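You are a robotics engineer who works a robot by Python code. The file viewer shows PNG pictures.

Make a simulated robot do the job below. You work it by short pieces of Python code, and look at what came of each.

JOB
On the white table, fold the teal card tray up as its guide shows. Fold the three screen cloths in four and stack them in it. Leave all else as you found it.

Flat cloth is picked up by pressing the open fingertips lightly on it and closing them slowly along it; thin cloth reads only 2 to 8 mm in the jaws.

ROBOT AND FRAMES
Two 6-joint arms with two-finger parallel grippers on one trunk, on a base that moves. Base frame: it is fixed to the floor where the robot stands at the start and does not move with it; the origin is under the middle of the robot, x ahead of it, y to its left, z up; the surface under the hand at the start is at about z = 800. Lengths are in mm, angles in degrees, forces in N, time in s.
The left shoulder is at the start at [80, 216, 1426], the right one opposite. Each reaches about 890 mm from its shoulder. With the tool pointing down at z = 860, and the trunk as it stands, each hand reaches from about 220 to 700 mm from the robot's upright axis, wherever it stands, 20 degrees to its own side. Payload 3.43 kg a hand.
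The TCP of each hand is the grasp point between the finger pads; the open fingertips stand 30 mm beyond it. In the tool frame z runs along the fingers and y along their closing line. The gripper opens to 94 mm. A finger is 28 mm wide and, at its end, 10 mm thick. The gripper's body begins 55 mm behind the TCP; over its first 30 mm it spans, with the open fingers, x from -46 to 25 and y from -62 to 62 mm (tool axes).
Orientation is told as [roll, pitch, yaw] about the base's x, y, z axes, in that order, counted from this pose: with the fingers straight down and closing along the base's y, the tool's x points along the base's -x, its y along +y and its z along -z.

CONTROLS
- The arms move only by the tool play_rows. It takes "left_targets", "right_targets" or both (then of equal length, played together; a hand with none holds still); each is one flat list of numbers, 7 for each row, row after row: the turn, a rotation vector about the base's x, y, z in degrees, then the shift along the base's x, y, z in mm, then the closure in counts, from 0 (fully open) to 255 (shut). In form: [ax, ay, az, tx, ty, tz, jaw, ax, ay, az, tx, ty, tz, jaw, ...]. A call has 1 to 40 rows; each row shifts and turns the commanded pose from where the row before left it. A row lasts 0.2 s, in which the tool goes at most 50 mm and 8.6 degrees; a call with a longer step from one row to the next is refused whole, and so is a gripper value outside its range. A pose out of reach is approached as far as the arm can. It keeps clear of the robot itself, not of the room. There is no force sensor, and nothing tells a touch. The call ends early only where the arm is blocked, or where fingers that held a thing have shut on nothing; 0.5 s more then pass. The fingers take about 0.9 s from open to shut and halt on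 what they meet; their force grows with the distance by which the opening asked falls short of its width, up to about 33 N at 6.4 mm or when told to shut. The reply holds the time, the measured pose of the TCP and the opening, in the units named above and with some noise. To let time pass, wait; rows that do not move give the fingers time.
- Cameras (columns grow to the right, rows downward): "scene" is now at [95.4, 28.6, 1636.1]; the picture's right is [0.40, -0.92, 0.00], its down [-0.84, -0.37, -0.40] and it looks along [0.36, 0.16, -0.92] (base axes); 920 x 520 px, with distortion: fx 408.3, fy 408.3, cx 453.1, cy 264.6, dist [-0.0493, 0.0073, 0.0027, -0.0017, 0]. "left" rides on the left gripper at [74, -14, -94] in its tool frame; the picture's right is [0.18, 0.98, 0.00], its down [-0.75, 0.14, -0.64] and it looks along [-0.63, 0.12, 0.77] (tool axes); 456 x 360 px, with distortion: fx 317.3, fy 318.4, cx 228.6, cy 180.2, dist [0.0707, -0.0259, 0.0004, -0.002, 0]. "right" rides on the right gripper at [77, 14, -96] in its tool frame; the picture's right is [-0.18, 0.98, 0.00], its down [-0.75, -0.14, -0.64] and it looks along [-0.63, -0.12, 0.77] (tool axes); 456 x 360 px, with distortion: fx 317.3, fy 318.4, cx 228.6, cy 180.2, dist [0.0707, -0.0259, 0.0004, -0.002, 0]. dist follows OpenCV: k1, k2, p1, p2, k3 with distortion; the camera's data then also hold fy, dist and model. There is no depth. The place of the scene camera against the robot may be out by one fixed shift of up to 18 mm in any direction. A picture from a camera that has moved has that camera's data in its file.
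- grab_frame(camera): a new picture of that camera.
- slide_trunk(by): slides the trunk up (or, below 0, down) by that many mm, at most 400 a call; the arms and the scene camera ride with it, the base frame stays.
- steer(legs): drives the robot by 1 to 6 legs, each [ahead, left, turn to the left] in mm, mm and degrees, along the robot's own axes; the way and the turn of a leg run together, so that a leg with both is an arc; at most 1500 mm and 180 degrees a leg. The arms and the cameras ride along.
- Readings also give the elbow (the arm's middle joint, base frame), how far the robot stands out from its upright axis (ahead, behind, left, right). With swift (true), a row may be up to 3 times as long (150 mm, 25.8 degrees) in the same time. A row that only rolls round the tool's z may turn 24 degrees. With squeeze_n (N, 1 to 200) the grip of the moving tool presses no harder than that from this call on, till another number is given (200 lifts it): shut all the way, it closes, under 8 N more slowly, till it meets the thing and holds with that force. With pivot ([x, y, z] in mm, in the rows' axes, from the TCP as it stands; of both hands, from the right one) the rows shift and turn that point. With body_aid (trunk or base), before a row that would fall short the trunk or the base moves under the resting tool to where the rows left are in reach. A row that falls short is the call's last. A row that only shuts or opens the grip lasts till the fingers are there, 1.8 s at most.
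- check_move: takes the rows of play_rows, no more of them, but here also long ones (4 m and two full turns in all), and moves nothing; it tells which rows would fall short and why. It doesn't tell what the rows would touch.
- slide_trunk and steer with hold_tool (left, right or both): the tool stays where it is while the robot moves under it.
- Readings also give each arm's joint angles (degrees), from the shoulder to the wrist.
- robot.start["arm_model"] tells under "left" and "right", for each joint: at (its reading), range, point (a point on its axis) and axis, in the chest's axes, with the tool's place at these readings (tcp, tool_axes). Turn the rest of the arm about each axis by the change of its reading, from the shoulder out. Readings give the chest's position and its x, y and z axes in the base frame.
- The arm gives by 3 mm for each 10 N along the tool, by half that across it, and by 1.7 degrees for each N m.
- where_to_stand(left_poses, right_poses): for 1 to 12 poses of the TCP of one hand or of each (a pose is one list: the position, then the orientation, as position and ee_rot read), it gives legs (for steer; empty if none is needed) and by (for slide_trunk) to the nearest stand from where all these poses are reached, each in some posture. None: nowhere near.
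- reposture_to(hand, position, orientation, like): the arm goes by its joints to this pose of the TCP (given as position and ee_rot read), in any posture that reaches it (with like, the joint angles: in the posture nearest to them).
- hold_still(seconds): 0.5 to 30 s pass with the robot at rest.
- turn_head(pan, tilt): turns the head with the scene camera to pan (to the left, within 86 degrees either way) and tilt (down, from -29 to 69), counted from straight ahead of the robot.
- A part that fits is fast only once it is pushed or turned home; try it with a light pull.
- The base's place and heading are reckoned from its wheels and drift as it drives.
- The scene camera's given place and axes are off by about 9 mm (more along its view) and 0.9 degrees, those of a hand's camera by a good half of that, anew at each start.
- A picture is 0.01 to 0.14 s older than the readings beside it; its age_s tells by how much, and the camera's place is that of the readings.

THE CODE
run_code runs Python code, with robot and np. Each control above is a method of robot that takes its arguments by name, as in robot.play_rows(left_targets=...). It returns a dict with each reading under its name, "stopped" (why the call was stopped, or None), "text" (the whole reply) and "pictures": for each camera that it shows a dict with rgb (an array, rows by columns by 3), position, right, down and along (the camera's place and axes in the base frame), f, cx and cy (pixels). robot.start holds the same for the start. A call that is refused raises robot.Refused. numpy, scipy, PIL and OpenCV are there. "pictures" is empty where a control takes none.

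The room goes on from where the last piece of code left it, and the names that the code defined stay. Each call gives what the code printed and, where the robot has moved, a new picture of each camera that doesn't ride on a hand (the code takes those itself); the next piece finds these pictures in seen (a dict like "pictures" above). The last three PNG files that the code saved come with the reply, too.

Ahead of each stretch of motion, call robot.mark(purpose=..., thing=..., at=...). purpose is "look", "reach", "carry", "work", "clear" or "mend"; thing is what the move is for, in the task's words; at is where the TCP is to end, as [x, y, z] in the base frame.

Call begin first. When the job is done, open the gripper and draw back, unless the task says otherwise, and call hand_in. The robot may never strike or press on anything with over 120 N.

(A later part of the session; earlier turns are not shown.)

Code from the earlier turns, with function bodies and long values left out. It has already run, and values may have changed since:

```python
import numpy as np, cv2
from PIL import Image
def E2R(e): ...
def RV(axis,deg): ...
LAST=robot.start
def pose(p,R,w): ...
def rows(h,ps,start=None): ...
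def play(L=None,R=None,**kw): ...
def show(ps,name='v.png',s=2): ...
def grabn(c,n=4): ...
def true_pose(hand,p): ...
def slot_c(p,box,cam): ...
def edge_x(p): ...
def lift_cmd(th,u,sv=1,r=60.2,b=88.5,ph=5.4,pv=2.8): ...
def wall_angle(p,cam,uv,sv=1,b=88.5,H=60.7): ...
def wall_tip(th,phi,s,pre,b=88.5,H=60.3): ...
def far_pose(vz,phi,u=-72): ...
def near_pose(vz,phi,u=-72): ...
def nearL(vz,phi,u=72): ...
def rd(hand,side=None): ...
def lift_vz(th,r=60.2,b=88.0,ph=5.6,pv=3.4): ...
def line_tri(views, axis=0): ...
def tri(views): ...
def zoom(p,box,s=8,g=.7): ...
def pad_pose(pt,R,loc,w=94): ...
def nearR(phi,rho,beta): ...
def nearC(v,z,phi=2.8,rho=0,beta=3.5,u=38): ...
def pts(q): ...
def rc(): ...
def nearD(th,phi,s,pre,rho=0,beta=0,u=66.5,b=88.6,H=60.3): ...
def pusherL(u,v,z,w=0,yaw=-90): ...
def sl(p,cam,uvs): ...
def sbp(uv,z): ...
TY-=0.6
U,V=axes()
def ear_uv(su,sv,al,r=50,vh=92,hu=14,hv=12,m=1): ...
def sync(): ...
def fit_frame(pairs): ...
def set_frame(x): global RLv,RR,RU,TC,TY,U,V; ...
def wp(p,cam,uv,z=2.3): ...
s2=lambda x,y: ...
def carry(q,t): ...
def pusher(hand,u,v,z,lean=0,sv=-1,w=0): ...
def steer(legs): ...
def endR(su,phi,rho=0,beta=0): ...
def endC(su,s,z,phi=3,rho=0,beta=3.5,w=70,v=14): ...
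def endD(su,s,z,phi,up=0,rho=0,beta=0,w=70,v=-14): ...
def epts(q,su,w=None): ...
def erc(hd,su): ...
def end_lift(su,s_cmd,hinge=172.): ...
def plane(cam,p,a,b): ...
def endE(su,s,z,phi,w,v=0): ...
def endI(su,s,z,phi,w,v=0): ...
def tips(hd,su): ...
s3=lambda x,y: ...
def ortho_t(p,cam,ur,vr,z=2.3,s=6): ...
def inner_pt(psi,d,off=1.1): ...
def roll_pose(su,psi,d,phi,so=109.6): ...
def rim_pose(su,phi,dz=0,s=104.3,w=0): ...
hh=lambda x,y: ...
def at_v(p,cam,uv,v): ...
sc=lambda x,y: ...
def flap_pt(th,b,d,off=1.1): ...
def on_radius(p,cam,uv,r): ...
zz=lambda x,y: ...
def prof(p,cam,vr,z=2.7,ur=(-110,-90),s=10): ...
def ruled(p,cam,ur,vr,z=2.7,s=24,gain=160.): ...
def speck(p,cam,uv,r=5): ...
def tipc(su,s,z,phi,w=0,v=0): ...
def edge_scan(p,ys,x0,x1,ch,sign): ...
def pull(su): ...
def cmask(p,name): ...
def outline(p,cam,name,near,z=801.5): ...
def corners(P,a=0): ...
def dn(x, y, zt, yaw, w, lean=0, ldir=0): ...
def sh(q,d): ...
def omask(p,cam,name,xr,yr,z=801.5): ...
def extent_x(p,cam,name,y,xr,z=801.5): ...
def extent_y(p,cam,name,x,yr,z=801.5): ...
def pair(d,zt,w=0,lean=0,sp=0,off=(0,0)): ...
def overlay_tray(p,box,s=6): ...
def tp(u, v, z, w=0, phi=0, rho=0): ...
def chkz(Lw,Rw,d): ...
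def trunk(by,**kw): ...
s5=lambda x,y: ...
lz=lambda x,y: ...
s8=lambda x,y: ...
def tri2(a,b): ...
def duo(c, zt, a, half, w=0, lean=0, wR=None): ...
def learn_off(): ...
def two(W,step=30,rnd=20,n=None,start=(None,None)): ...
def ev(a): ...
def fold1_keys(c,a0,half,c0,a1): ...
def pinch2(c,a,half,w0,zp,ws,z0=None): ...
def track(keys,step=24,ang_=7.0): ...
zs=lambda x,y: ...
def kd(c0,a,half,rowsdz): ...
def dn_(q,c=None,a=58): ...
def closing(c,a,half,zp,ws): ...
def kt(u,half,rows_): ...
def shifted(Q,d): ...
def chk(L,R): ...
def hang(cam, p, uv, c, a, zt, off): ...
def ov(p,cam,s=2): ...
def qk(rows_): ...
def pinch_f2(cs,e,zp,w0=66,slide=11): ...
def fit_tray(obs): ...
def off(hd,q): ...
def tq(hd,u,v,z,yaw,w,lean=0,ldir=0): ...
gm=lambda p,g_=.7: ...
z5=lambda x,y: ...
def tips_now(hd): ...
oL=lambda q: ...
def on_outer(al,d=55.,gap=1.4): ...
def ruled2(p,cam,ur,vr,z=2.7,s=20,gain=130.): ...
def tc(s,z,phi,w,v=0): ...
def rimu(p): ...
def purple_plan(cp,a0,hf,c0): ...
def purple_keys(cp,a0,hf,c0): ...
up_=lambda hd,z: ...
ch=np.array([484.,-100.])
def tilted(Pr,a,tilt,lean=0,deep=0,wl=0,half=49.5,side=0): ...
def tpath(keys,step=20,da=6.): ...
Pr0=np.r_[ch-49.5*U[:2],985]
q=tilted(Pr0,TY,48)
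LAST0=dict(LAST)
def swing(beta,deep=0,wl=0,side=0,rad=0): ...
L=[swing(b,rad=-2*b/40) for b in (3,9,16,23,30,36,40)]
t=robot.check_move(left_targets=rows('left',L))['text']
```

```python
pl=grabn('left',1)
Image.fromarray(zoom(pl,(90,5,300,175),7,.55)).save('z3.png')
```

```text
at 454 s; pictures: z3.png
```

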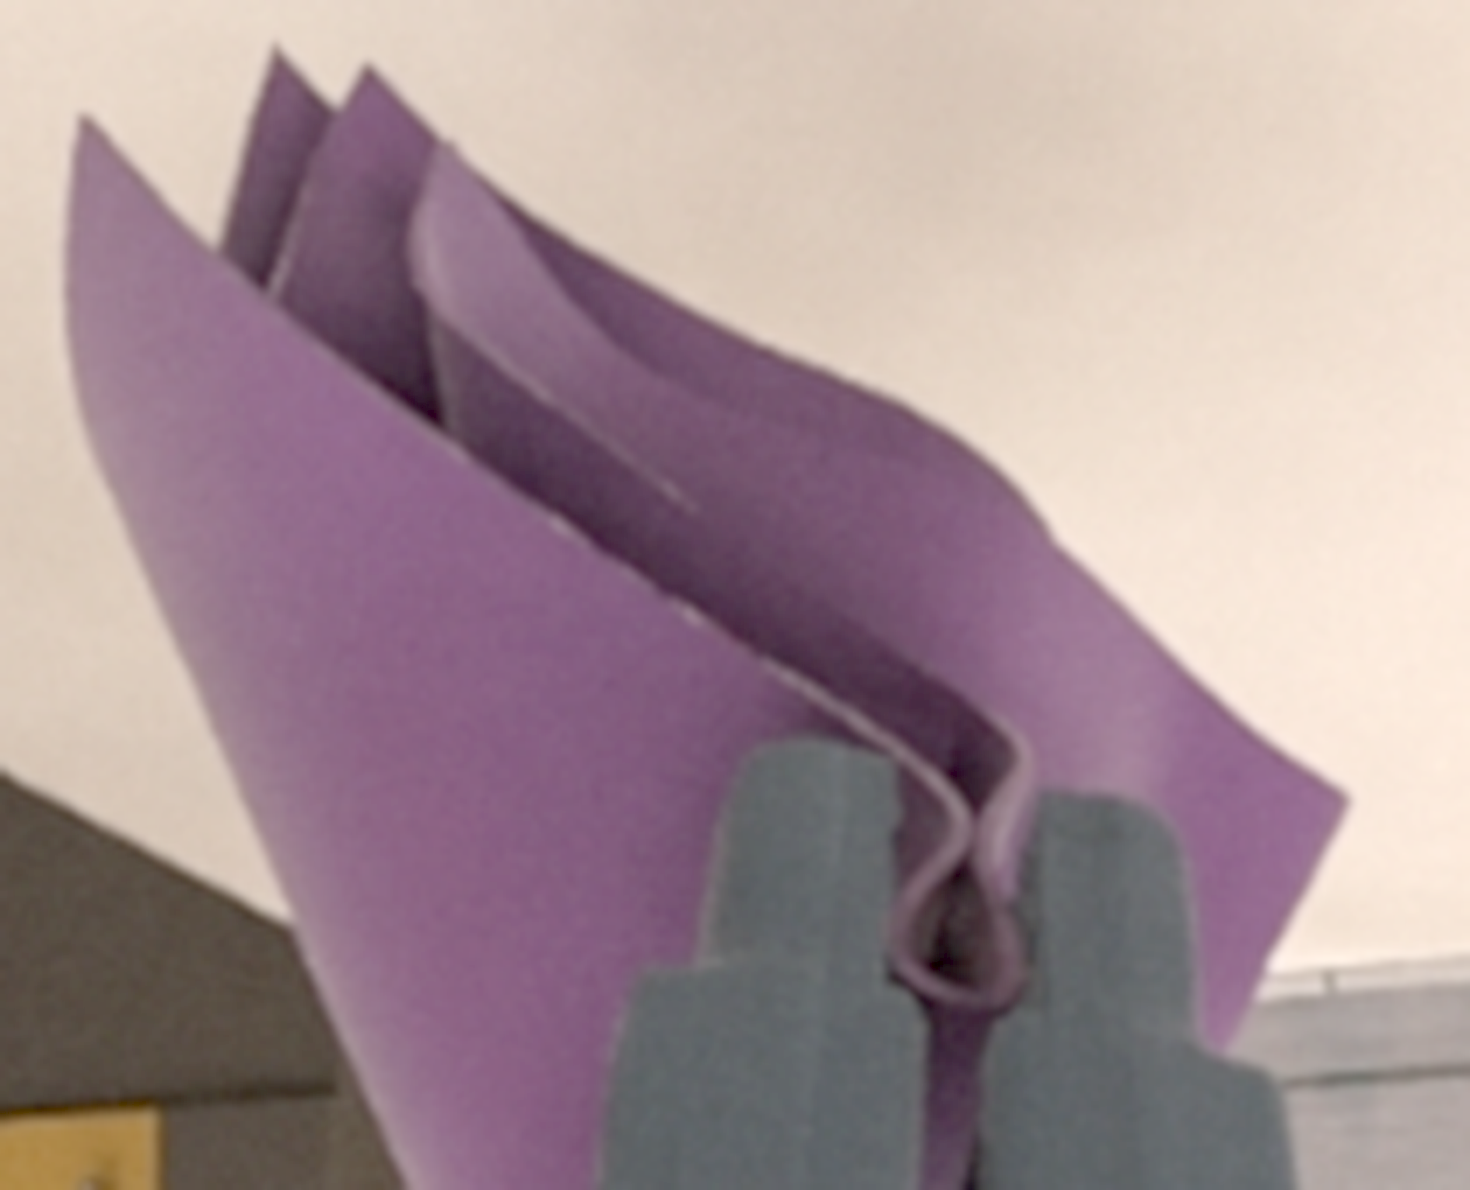

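```python
L=[swing(40,4,24,rad=-2),swing(40,10,24,rad=-2),swing(40,16,24,rad=-2)]
r=play(L,None); print(r['text'][-200:] if r['stopped'] else '')
pl=grabn('left',1); pr=grabn('right',1); show([gm(pl),gm(pr)],'h.png',2)
Image.fromarray(zoom(pl,(90,5,310,205),6,.55)).save('z3.png')
```

```text
t 454.9 stopped: None
  left [488.7 -82.6 949.3] [12.7, -40.2, -114.3] w 24.5 err [ 0.1 -0.6 -0.1] aerr 0.1
  right [ 458.4 -142.9 1014.6] [-11.8, 0.0, 66.6] w 7.2 err [-1.1 -0.6 -1.5] aerr 0.4
at 455 s; pictures: scene, h.png, z3.png
```

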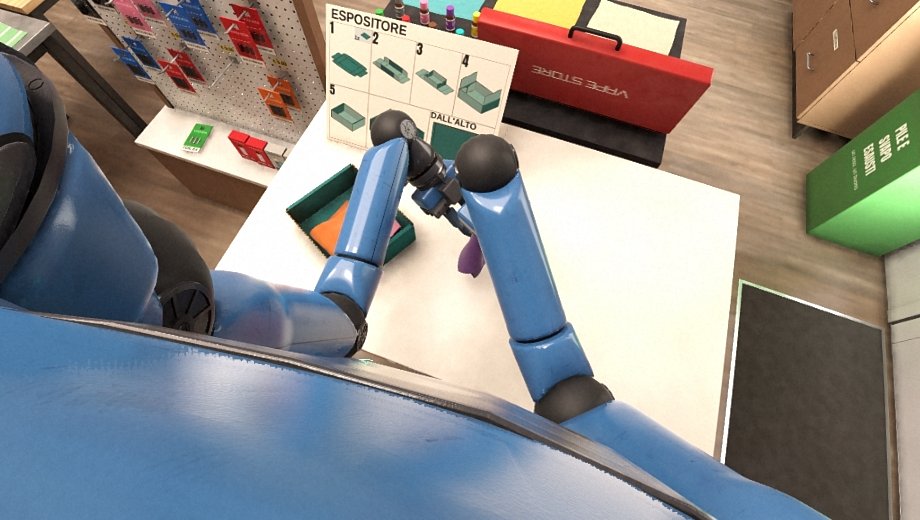

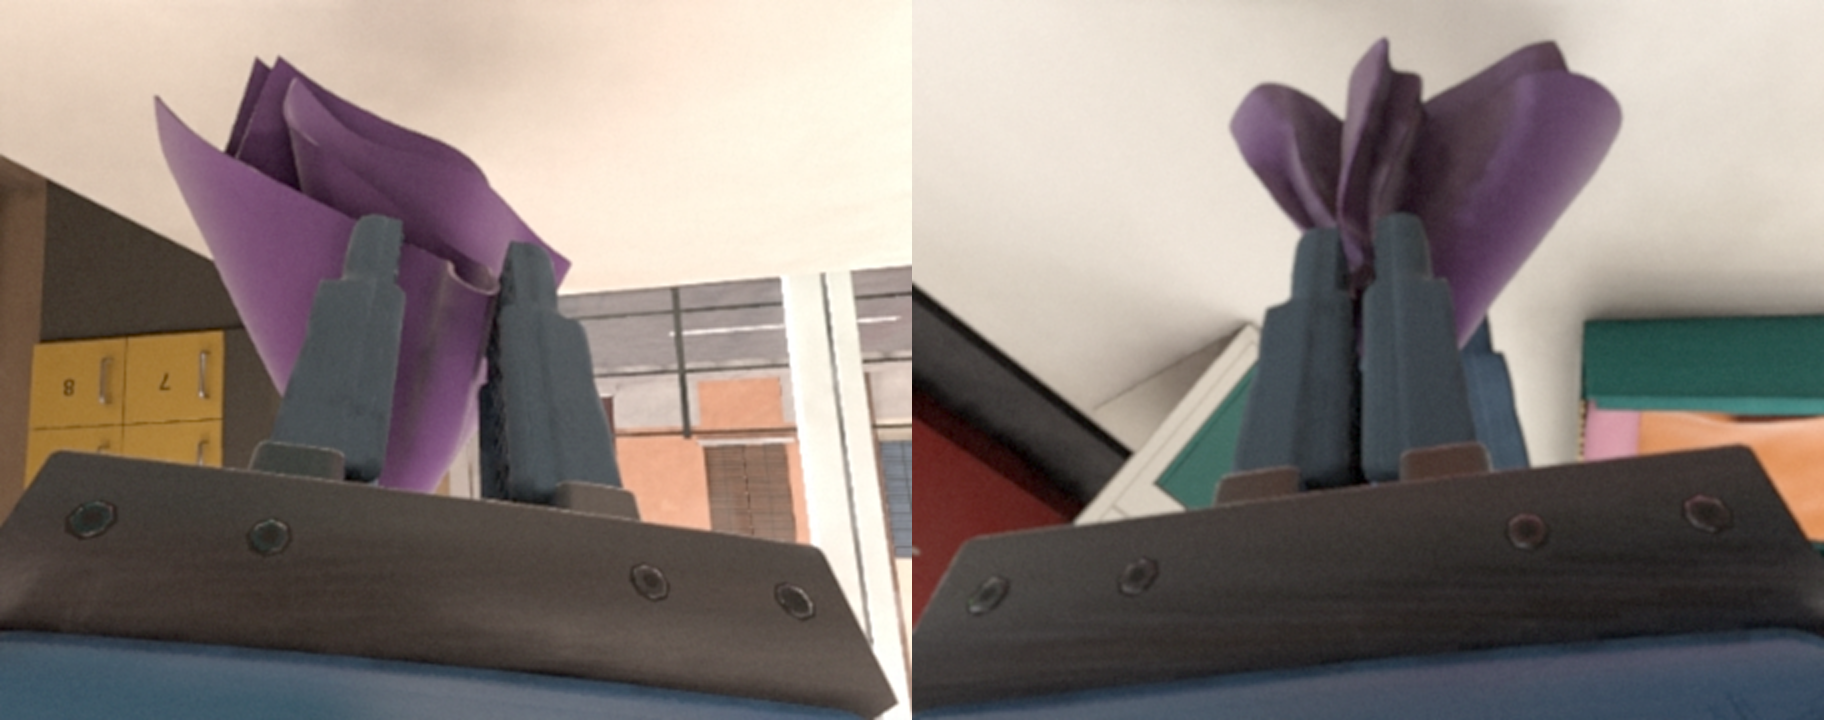

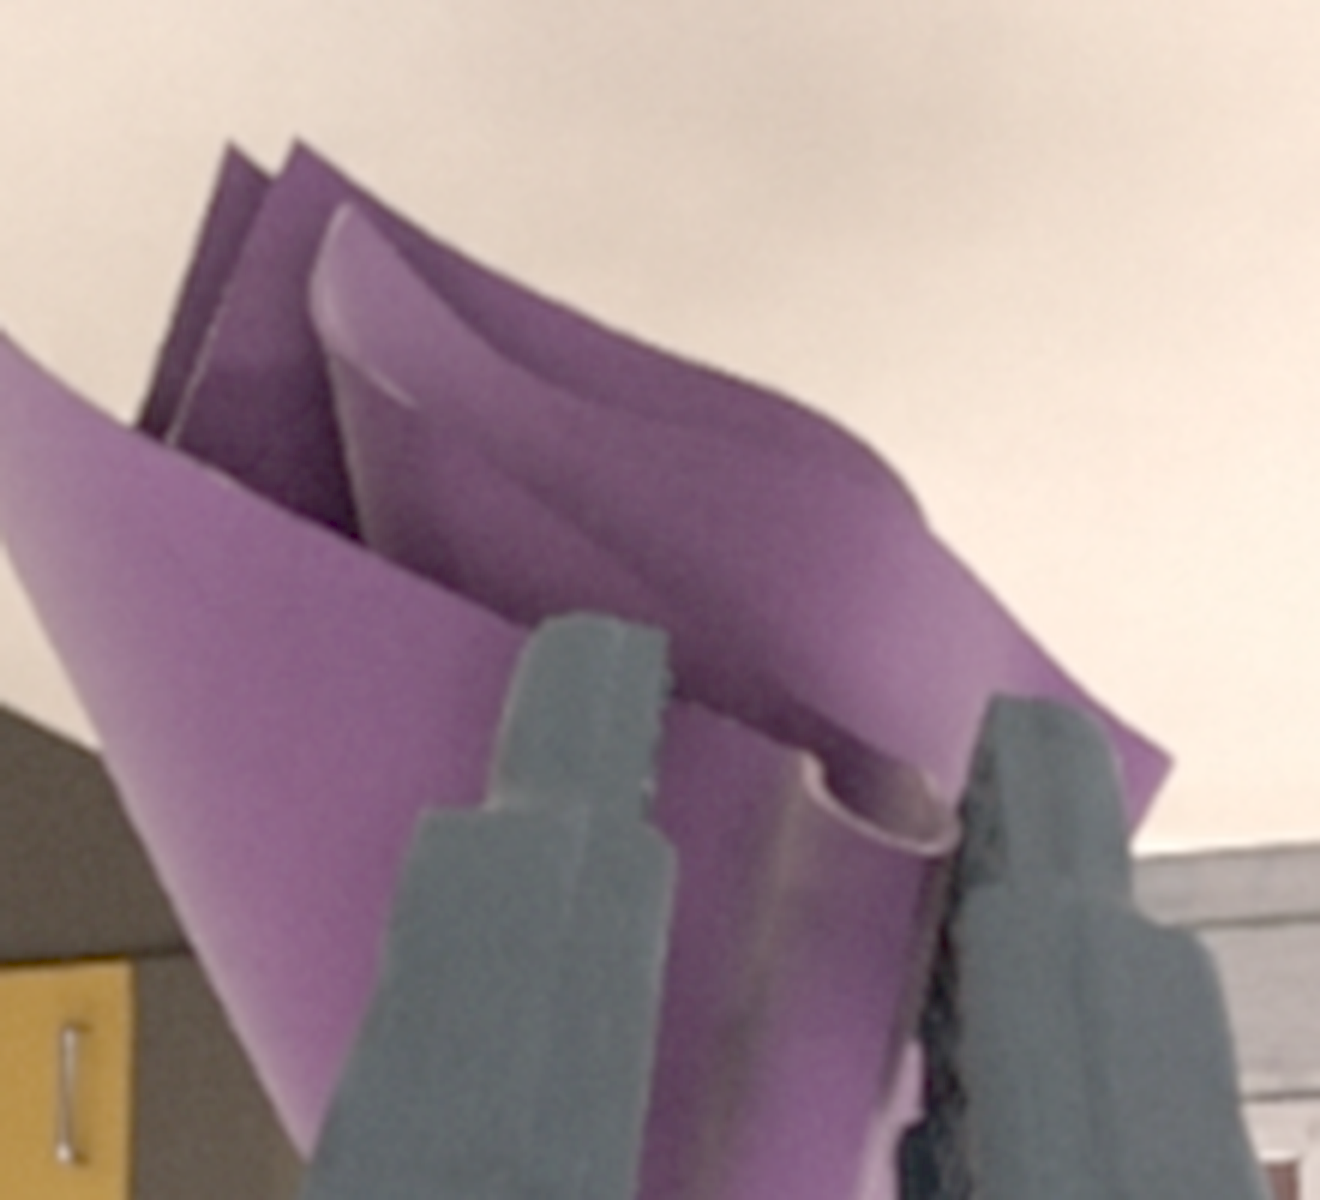

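```python
def duo2(d,yaw,br,bl,deep,wl,side=0,rad=-2):
    Pr=np.array(LAST0['right_position'])+14*U; Rz=RV(np.array([0,0,1.]),yaw); out=[]
    R0=E2R(LAST0['left_ee_rot']); p0=np.array(LAST0['left_position'])+deep*R0[:,2]+side*V+rad*U
    for hd,p,R_,b,w in (('left',p0,R0,bl,wl),('right',np.array(LAST0['right_position']),E2R(LAST0['right_ee_rot']),br,0)):
        Rt=Rz@RV(V,-b); out.append(off(hd,pose(Pr+np.array(d)+Rt@(p-Pr),Rt@R_,w)))
    return out
def path2(keys,step=18,da=5.5):
    K=np.array(keys,float); d=np.diff(K,axis=0)
    ln=np.maximum.reduce([(np.linalg.norm(d[:,:3],axis=1)+np.abs(d[:,6]))/step,np.hypot(d[:,3],np.abs(d[:,4:6]).max(1))/da,np.full(len(d),.5)]); s=np.r_[0,np.cumsum(ln)]
    n=int(np.ceil(s[-1]))+1; wts=np.ones(n); wts[0]=wts[-1]=.5; out=[]
    for t_ in np.cumsum(wts)/wts.sum()*s[-1]:
        k=[np.interp(t_,s,K[:,j]) for j in range(K.shape[1])]; out.append(duo2(k[:3],*k[3:]))
    return [q[0] for q in out],[q[1] for q in out]
k0=(0,0,0,0,0,40,16,24,0,-2)
for d,yaw,br,bl in (((-20,-145,-10),0,40,50),((-20,-110,-15),0,36,48),((-40,-100,-15),-8,40,50),((0,-60,-15),0,30,45),((-20,-170,-10),0,42,50)):
    L,R=path2([k0,(*d,yaw,br,bl,4,34,0,-2)])
    print(d,yaw,br,bl,len(L),chk(L,R)[:200])
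```

```text
(-20, -145, -10) 0 40 50 10 left hand would fall short: row 8, 9, 10 (row 8: the arm would meet the other arm; short by 10.0 mm and 1.0 degrees; no clear posture reaches the last pose from here; it does with the base -71.0 mm ah
(-20, -110, -15) 0 36 48 8 right hand would fall short: row 2, 3, 4, 5, 6, 7, 8 (row 2: joint 5 at its end (1 is at the shoulder); short by 16.0 mm and 5.0 degrees; no clear posture reaches the last pose from here; it does with
(-40, -100, -15) -8 40 50 9 right hand would fall short: row 2, 3, 4, 5, 6, 7, 8, 9 (row 2: joint 5 at its end (1 is at the shoulder); short by 14.0 mm and 5.0 degrees; no clear posture reaches the last pose from here; it does w
(0, -60, -15) 0 30 45 7 right hand would fall short: row 2, 3, 4, 5, 6, 7 (row 2: joint 5 at its end (1 is at the shoulder); short by 10.0 mm and 5.0 degrees; no clear posture reaches the last pose from here; it does with th
(-20, -170, -10) 0 42 50 12 left hand would fall short: row 8, 9, 10, 11, 12 (row 8: the arm would meet the other arm; short by 7.0 mm and 0.0 degrees; no clear posture reaches the last pose from here; it does with the base -71.
at 455 s; pictures: scene
```

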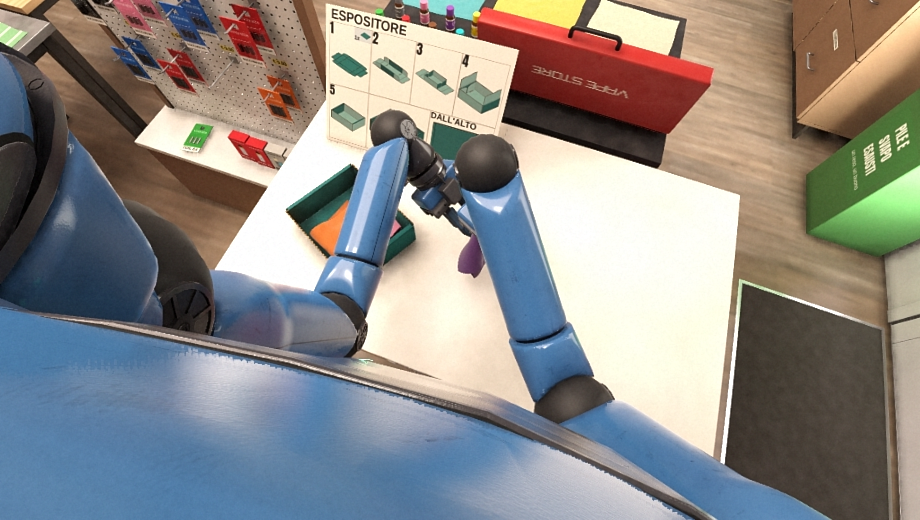

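```python
import inspect, linecache
pS=grabn('scene');pL=grabn('left');pR=grabn('right')
show([gm(pS)],'s.png',2); show([gm(pL),gm(pR)],'h.png',2)
print({k:LAST[k] for k in LAST if k not in('text','pictures')})
print(LAST0['left_position'],LAST0['left_ee_rot'],LAST0['right_position'],LAST0['right_ee_rot'])
```

```text
{'stopped': None, 'time': 454.9, 'left_position': [488.7, -82.6, 949.3], 'left_ee_rot': [12.7, -40.2, -114.3], 'left_width': 24.5, 'left_joint angles': [10.9, 7.0, 0.0, 95.4, 43.0, -109.2, -107.4], 'left_elbow': [187.0, -2.0, 1071.0], 'right_position': [458.4, -142.9, 1014.6], 'right_ee_rot': [-11.8, 0.0, 66.6], 'right_width': 7.2, 'right_joint angles': [-46.0, 19.4, 0.0, 99.1, -12.0, -113.7, -26.7], 'right_elbow': [211.0, -337.0, 1096.0], "left joints allow a turn about the tool's z of": [60.0, -280.0], 'trunk travel left (down, up)': [-757.0, 83.0], 'robot x, y, heading': [21.3, -227.2, -1.0], 'stands out': [520.0, 390.0, 350.0, 360.0], 'chest position': [24.6, -230.0, 1425.8], 'chest axes': [[0.9999, -0.0153, -0.0002], [0.0153, 0.9999, 0.0], [0.0002, 0.0, 1.0]], 'head pan, tilt': [23.6, 66.6]}
[498.0, -52.4, 1015.0] [12.1, -0.1, -114.1] [458.5, -142.7, 1014.7] [-11.8, 0.0, 66.6]
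at 455 s; pictures: s.png, h.png
```

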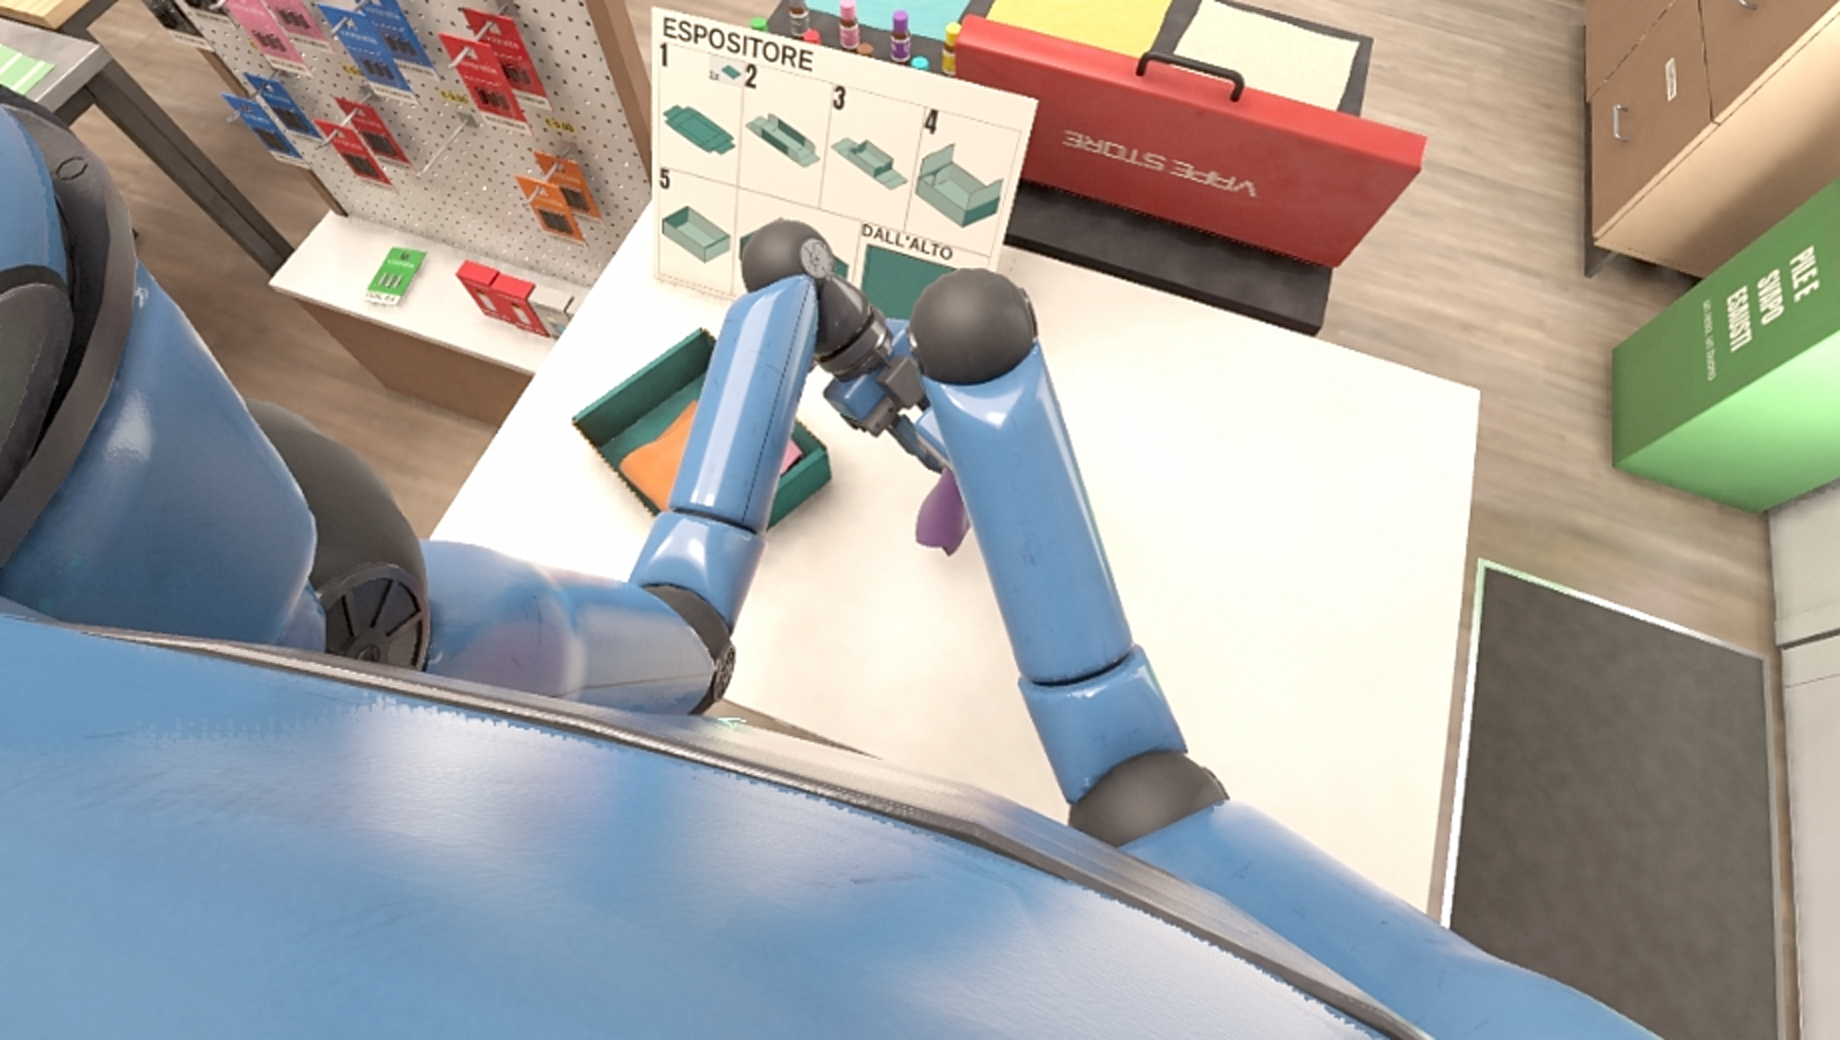

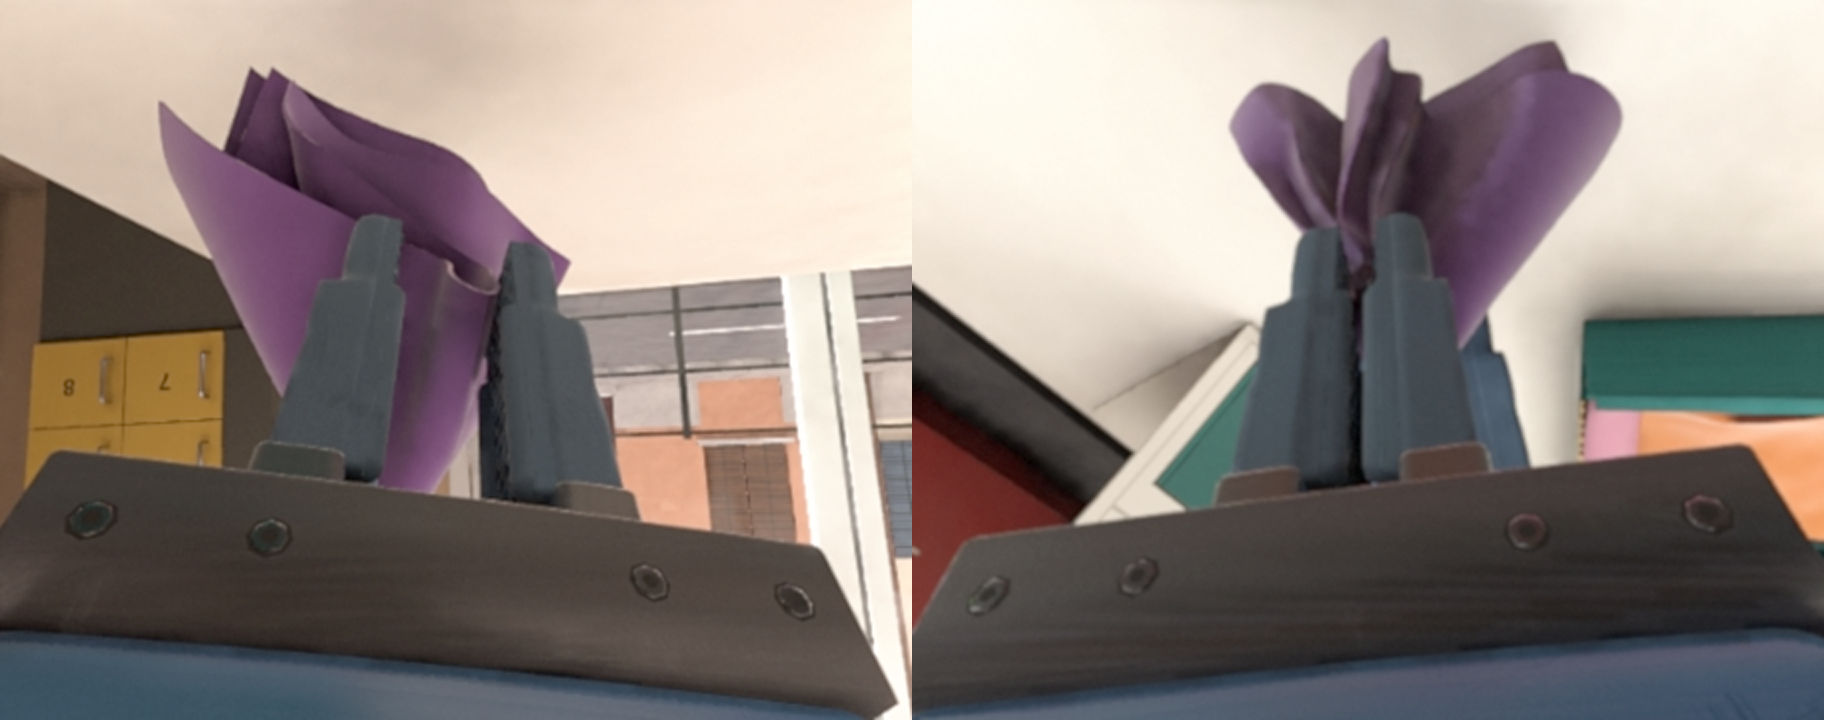

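```python
pL=grabn('left',8);pR=grabn('right',8);pS=grabn('scene',8)
Image.fromarray(zoom(pL,(60,15,310,255),6,.6)).save('a.png')
Image.fromarray(zoom(pR,(140,5,370,190),6,.55)).save('b.png')
Image.fromarray(zoom(pS,(400,170,530,300),8,.8)).save('c.png')
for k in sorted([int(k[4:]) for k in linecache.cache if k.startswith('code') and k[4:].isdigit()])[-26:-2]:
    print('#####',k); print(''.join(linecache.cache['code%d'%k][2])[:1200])
```

```text
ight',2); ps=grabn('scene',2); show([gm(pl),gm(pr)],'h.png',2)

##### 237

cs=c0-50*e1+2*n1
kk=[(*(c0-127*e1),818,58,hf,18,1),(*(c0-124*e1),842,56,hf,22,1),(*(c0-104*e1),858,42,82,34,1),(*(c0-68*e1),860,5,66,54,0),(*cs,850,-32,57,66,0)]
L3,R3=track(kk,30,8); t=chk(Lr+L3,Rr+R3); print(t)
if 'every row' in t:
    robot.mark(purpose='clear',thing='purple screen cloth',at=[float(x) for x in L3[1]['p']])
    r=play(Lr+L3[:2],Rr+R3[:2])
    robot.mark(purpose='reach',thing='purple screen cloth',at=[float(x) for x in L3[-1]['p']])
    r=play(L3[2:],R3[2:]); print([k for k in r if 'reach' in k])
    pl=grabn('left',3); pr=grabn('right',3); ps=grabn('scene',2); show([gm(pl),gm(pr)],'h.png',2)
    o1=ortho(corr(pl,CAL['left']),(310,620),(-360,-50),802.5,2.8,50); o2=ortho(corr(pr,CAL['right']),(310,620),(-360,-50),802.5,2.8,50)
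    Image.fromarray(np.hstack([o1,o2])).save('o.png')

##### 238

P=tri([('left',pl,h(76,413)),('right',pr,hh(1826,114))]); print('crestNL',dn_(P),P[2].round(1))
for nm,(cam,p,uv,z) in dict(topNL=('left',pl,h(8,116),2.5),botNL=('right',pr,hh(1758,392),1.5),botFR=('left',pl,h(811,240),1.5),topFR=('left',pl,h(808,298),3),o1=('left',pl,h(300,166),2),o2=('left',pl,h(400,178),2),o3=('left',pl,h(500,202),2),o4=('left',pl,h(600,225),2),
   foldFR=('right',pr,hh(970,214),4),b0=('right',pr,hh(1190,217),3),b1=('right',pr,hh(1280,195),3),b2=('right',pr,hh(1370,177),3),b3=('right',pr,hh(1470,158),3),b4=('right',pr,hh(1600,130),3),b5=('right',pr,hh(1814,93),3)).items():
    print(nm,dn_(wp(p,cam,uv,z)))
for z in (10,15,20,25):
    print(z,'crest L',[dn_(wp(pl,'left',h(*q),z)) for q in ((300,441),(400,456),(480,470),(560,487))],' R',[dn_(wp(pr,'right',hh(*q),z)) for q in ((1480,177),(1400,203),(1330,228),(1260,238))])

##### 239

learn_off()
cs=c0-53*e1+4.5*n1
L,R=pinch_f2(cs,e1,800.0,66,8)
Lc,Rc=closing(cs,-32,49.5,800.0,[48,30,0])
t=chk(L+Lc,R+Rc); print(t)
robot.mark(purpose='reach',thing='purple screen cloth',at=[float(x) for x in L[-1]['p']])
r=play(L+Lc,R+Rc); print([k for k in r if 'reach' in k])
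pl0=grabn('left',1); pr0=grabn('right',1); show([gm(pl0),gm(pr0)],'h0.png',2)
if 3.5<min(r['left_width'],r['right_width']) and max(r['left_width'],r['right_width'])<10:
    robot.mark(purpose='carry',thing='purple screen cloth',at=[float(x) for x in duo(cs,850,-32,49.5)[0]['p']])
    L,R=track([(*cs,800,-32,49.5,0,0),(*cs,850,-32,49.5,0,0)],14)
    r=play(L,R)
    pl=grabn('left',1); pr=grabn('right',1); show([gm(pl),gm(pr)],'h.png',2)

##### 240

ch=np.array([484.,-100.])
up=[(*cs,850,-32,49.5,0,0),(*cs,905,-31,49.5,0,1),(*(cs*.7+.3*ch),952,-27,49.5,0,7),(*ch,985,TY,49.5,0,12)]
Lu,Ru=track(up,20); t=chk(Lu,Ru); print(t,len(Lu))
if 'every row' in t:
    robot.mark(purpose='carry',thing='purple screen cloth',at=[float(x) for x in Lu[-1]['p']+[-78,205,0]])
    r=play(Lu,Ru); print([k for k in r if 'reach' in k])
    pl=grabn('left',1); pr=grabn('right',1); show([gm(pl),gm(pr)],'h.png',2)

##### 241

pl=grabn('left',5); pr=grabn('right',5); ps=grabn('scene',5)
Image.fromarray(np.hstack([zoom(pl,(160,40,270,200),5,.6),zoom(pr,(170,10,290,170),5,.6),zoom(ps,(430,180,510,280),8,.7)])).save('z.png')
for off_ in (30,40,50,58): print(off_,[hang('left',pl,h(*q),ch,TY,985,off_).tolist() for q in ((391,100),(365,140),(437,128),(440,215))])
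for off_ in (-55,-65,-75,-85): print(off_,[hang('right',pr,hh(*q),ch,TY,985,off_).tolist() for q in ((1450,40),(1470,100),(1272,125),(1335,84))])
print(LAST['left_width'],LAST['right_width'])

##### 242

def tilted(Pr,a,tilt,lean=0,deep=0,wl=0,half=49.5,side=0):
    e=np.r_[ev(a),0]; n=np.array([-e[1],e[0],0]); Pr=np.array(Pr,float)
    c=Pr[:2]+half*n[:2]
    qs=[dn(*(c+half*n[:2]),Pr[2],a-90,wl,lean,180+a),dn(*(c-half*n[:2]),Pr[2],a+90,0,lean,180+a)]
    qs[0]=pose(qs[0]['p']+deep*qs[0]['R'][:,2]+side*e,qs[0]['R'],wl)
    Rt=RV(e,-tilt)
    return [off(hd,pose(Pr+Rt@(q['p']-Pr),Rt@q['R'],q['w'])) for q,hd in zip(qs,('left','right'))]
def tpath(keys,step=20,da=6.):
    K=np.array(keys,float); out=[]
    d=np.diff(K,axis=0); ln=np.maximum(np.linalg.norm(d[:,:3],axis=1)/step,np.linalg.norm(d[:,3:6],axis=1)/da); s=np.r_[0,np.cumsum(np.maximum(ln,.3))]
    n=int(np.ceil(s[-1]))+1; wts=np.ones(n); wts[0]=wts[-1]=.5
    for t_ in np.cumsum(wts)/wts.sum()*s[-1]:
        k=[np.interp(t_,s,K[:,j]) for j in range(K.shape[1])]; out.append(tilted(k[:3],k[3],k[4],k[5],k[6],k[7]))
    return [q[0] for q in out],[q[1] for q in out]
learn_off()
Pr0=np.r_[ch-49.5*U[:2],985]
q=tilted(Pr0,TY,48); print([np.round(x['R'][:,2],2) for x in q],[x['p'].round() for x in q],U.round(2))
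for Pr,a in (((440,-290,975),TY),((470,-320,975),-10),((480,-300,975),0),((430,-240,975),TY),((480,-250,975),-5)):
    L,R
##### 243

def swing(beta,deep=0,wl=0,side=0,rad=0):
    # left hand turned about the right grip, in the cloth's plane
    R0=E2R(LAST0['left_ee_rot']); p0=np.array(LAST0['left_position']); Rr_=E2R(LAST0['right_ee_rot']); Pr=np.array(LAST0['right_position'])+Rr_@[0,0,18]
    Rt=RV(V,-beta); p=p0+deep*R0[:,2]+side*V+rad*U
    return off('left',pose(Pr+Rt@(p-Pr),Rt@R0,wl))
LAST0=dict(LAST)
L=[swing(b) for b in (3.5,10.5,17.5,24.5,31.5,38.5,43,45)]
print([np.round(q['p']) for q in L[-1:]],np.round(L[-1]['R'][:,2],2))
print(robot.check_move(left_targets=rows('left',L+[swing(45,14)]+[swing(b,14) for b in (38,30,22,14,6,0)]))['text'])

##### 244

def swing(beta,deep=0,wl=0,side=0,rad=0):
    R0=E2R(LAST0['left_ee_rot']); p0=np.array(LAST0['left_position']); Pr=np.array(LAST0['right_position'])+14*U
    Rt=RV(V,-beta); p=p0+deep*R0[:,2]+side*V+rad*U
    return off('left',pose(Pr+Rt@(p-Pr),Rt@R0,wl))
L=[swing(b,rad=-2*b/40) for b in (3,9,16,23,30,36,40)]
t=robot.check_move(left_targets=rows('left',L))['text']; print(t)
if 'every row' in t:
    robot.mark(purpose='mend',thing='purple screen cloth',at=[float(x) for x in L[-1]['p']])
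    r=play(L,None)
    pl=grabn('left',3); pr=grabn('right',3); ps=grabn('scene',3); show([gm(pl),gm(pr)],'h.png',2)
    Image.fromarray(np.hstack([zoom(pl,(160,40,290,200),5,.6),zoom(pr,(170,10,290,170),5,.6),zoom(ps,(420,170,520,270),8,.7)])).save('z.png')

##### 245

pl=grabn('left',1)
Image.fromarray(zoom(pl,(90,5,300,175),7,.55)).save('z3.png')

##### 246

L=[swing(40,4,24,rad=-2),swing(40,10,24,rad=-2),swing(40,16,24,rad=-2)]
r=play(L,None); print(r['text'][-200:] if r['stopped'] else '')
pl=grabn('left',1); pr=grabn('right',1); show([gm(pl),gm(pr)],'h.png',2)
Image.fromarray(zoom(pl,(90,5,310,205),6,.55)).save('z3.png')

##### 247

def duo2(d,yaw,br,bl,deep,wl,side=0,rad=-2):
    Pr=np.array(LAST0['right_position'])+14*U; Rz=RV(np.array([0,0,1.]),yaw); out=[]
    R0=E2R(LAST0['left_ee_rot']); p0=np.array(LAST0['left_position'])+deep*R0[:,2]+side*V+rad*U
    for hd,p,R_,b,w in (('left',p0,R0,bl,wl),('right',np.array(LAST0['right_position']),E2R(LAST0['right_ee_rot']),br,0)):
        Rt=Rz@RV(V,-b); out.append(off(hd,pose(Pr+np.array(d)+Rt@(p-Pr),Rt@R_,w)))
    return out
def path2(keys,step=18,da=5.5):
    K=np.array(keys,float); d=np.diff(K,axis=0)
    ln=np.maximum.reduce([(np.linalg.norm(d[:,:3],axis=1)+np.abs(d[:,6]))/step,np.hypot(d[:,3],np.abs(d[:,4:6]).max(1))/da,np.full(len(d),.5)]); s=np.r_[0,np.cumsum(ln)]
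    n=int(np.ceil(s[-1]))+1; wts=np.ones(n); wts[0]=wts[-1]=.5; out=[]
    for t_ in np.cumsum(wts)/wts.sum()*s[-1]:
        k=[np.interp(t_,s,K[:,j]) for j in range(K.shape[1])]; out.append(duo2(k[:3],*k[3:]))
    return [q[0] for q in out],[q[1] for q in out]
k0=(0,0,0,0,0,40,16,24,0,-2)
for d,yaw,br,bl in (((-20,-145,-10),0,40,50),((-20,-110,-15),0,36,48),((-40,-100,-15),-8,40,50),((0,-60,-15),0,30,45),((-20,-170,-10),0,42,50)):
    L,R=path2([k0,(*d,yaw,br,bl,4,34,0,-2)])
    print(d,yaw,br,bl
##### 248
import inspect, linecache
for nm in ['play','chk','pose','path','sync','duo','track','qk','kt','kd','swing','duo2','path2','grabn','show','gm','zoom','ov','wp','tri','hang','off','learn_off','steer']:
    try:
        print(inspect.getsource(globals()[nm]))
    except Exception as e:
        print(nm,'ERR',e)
at 455 s; pictures: a.png, b.png, c.png
```

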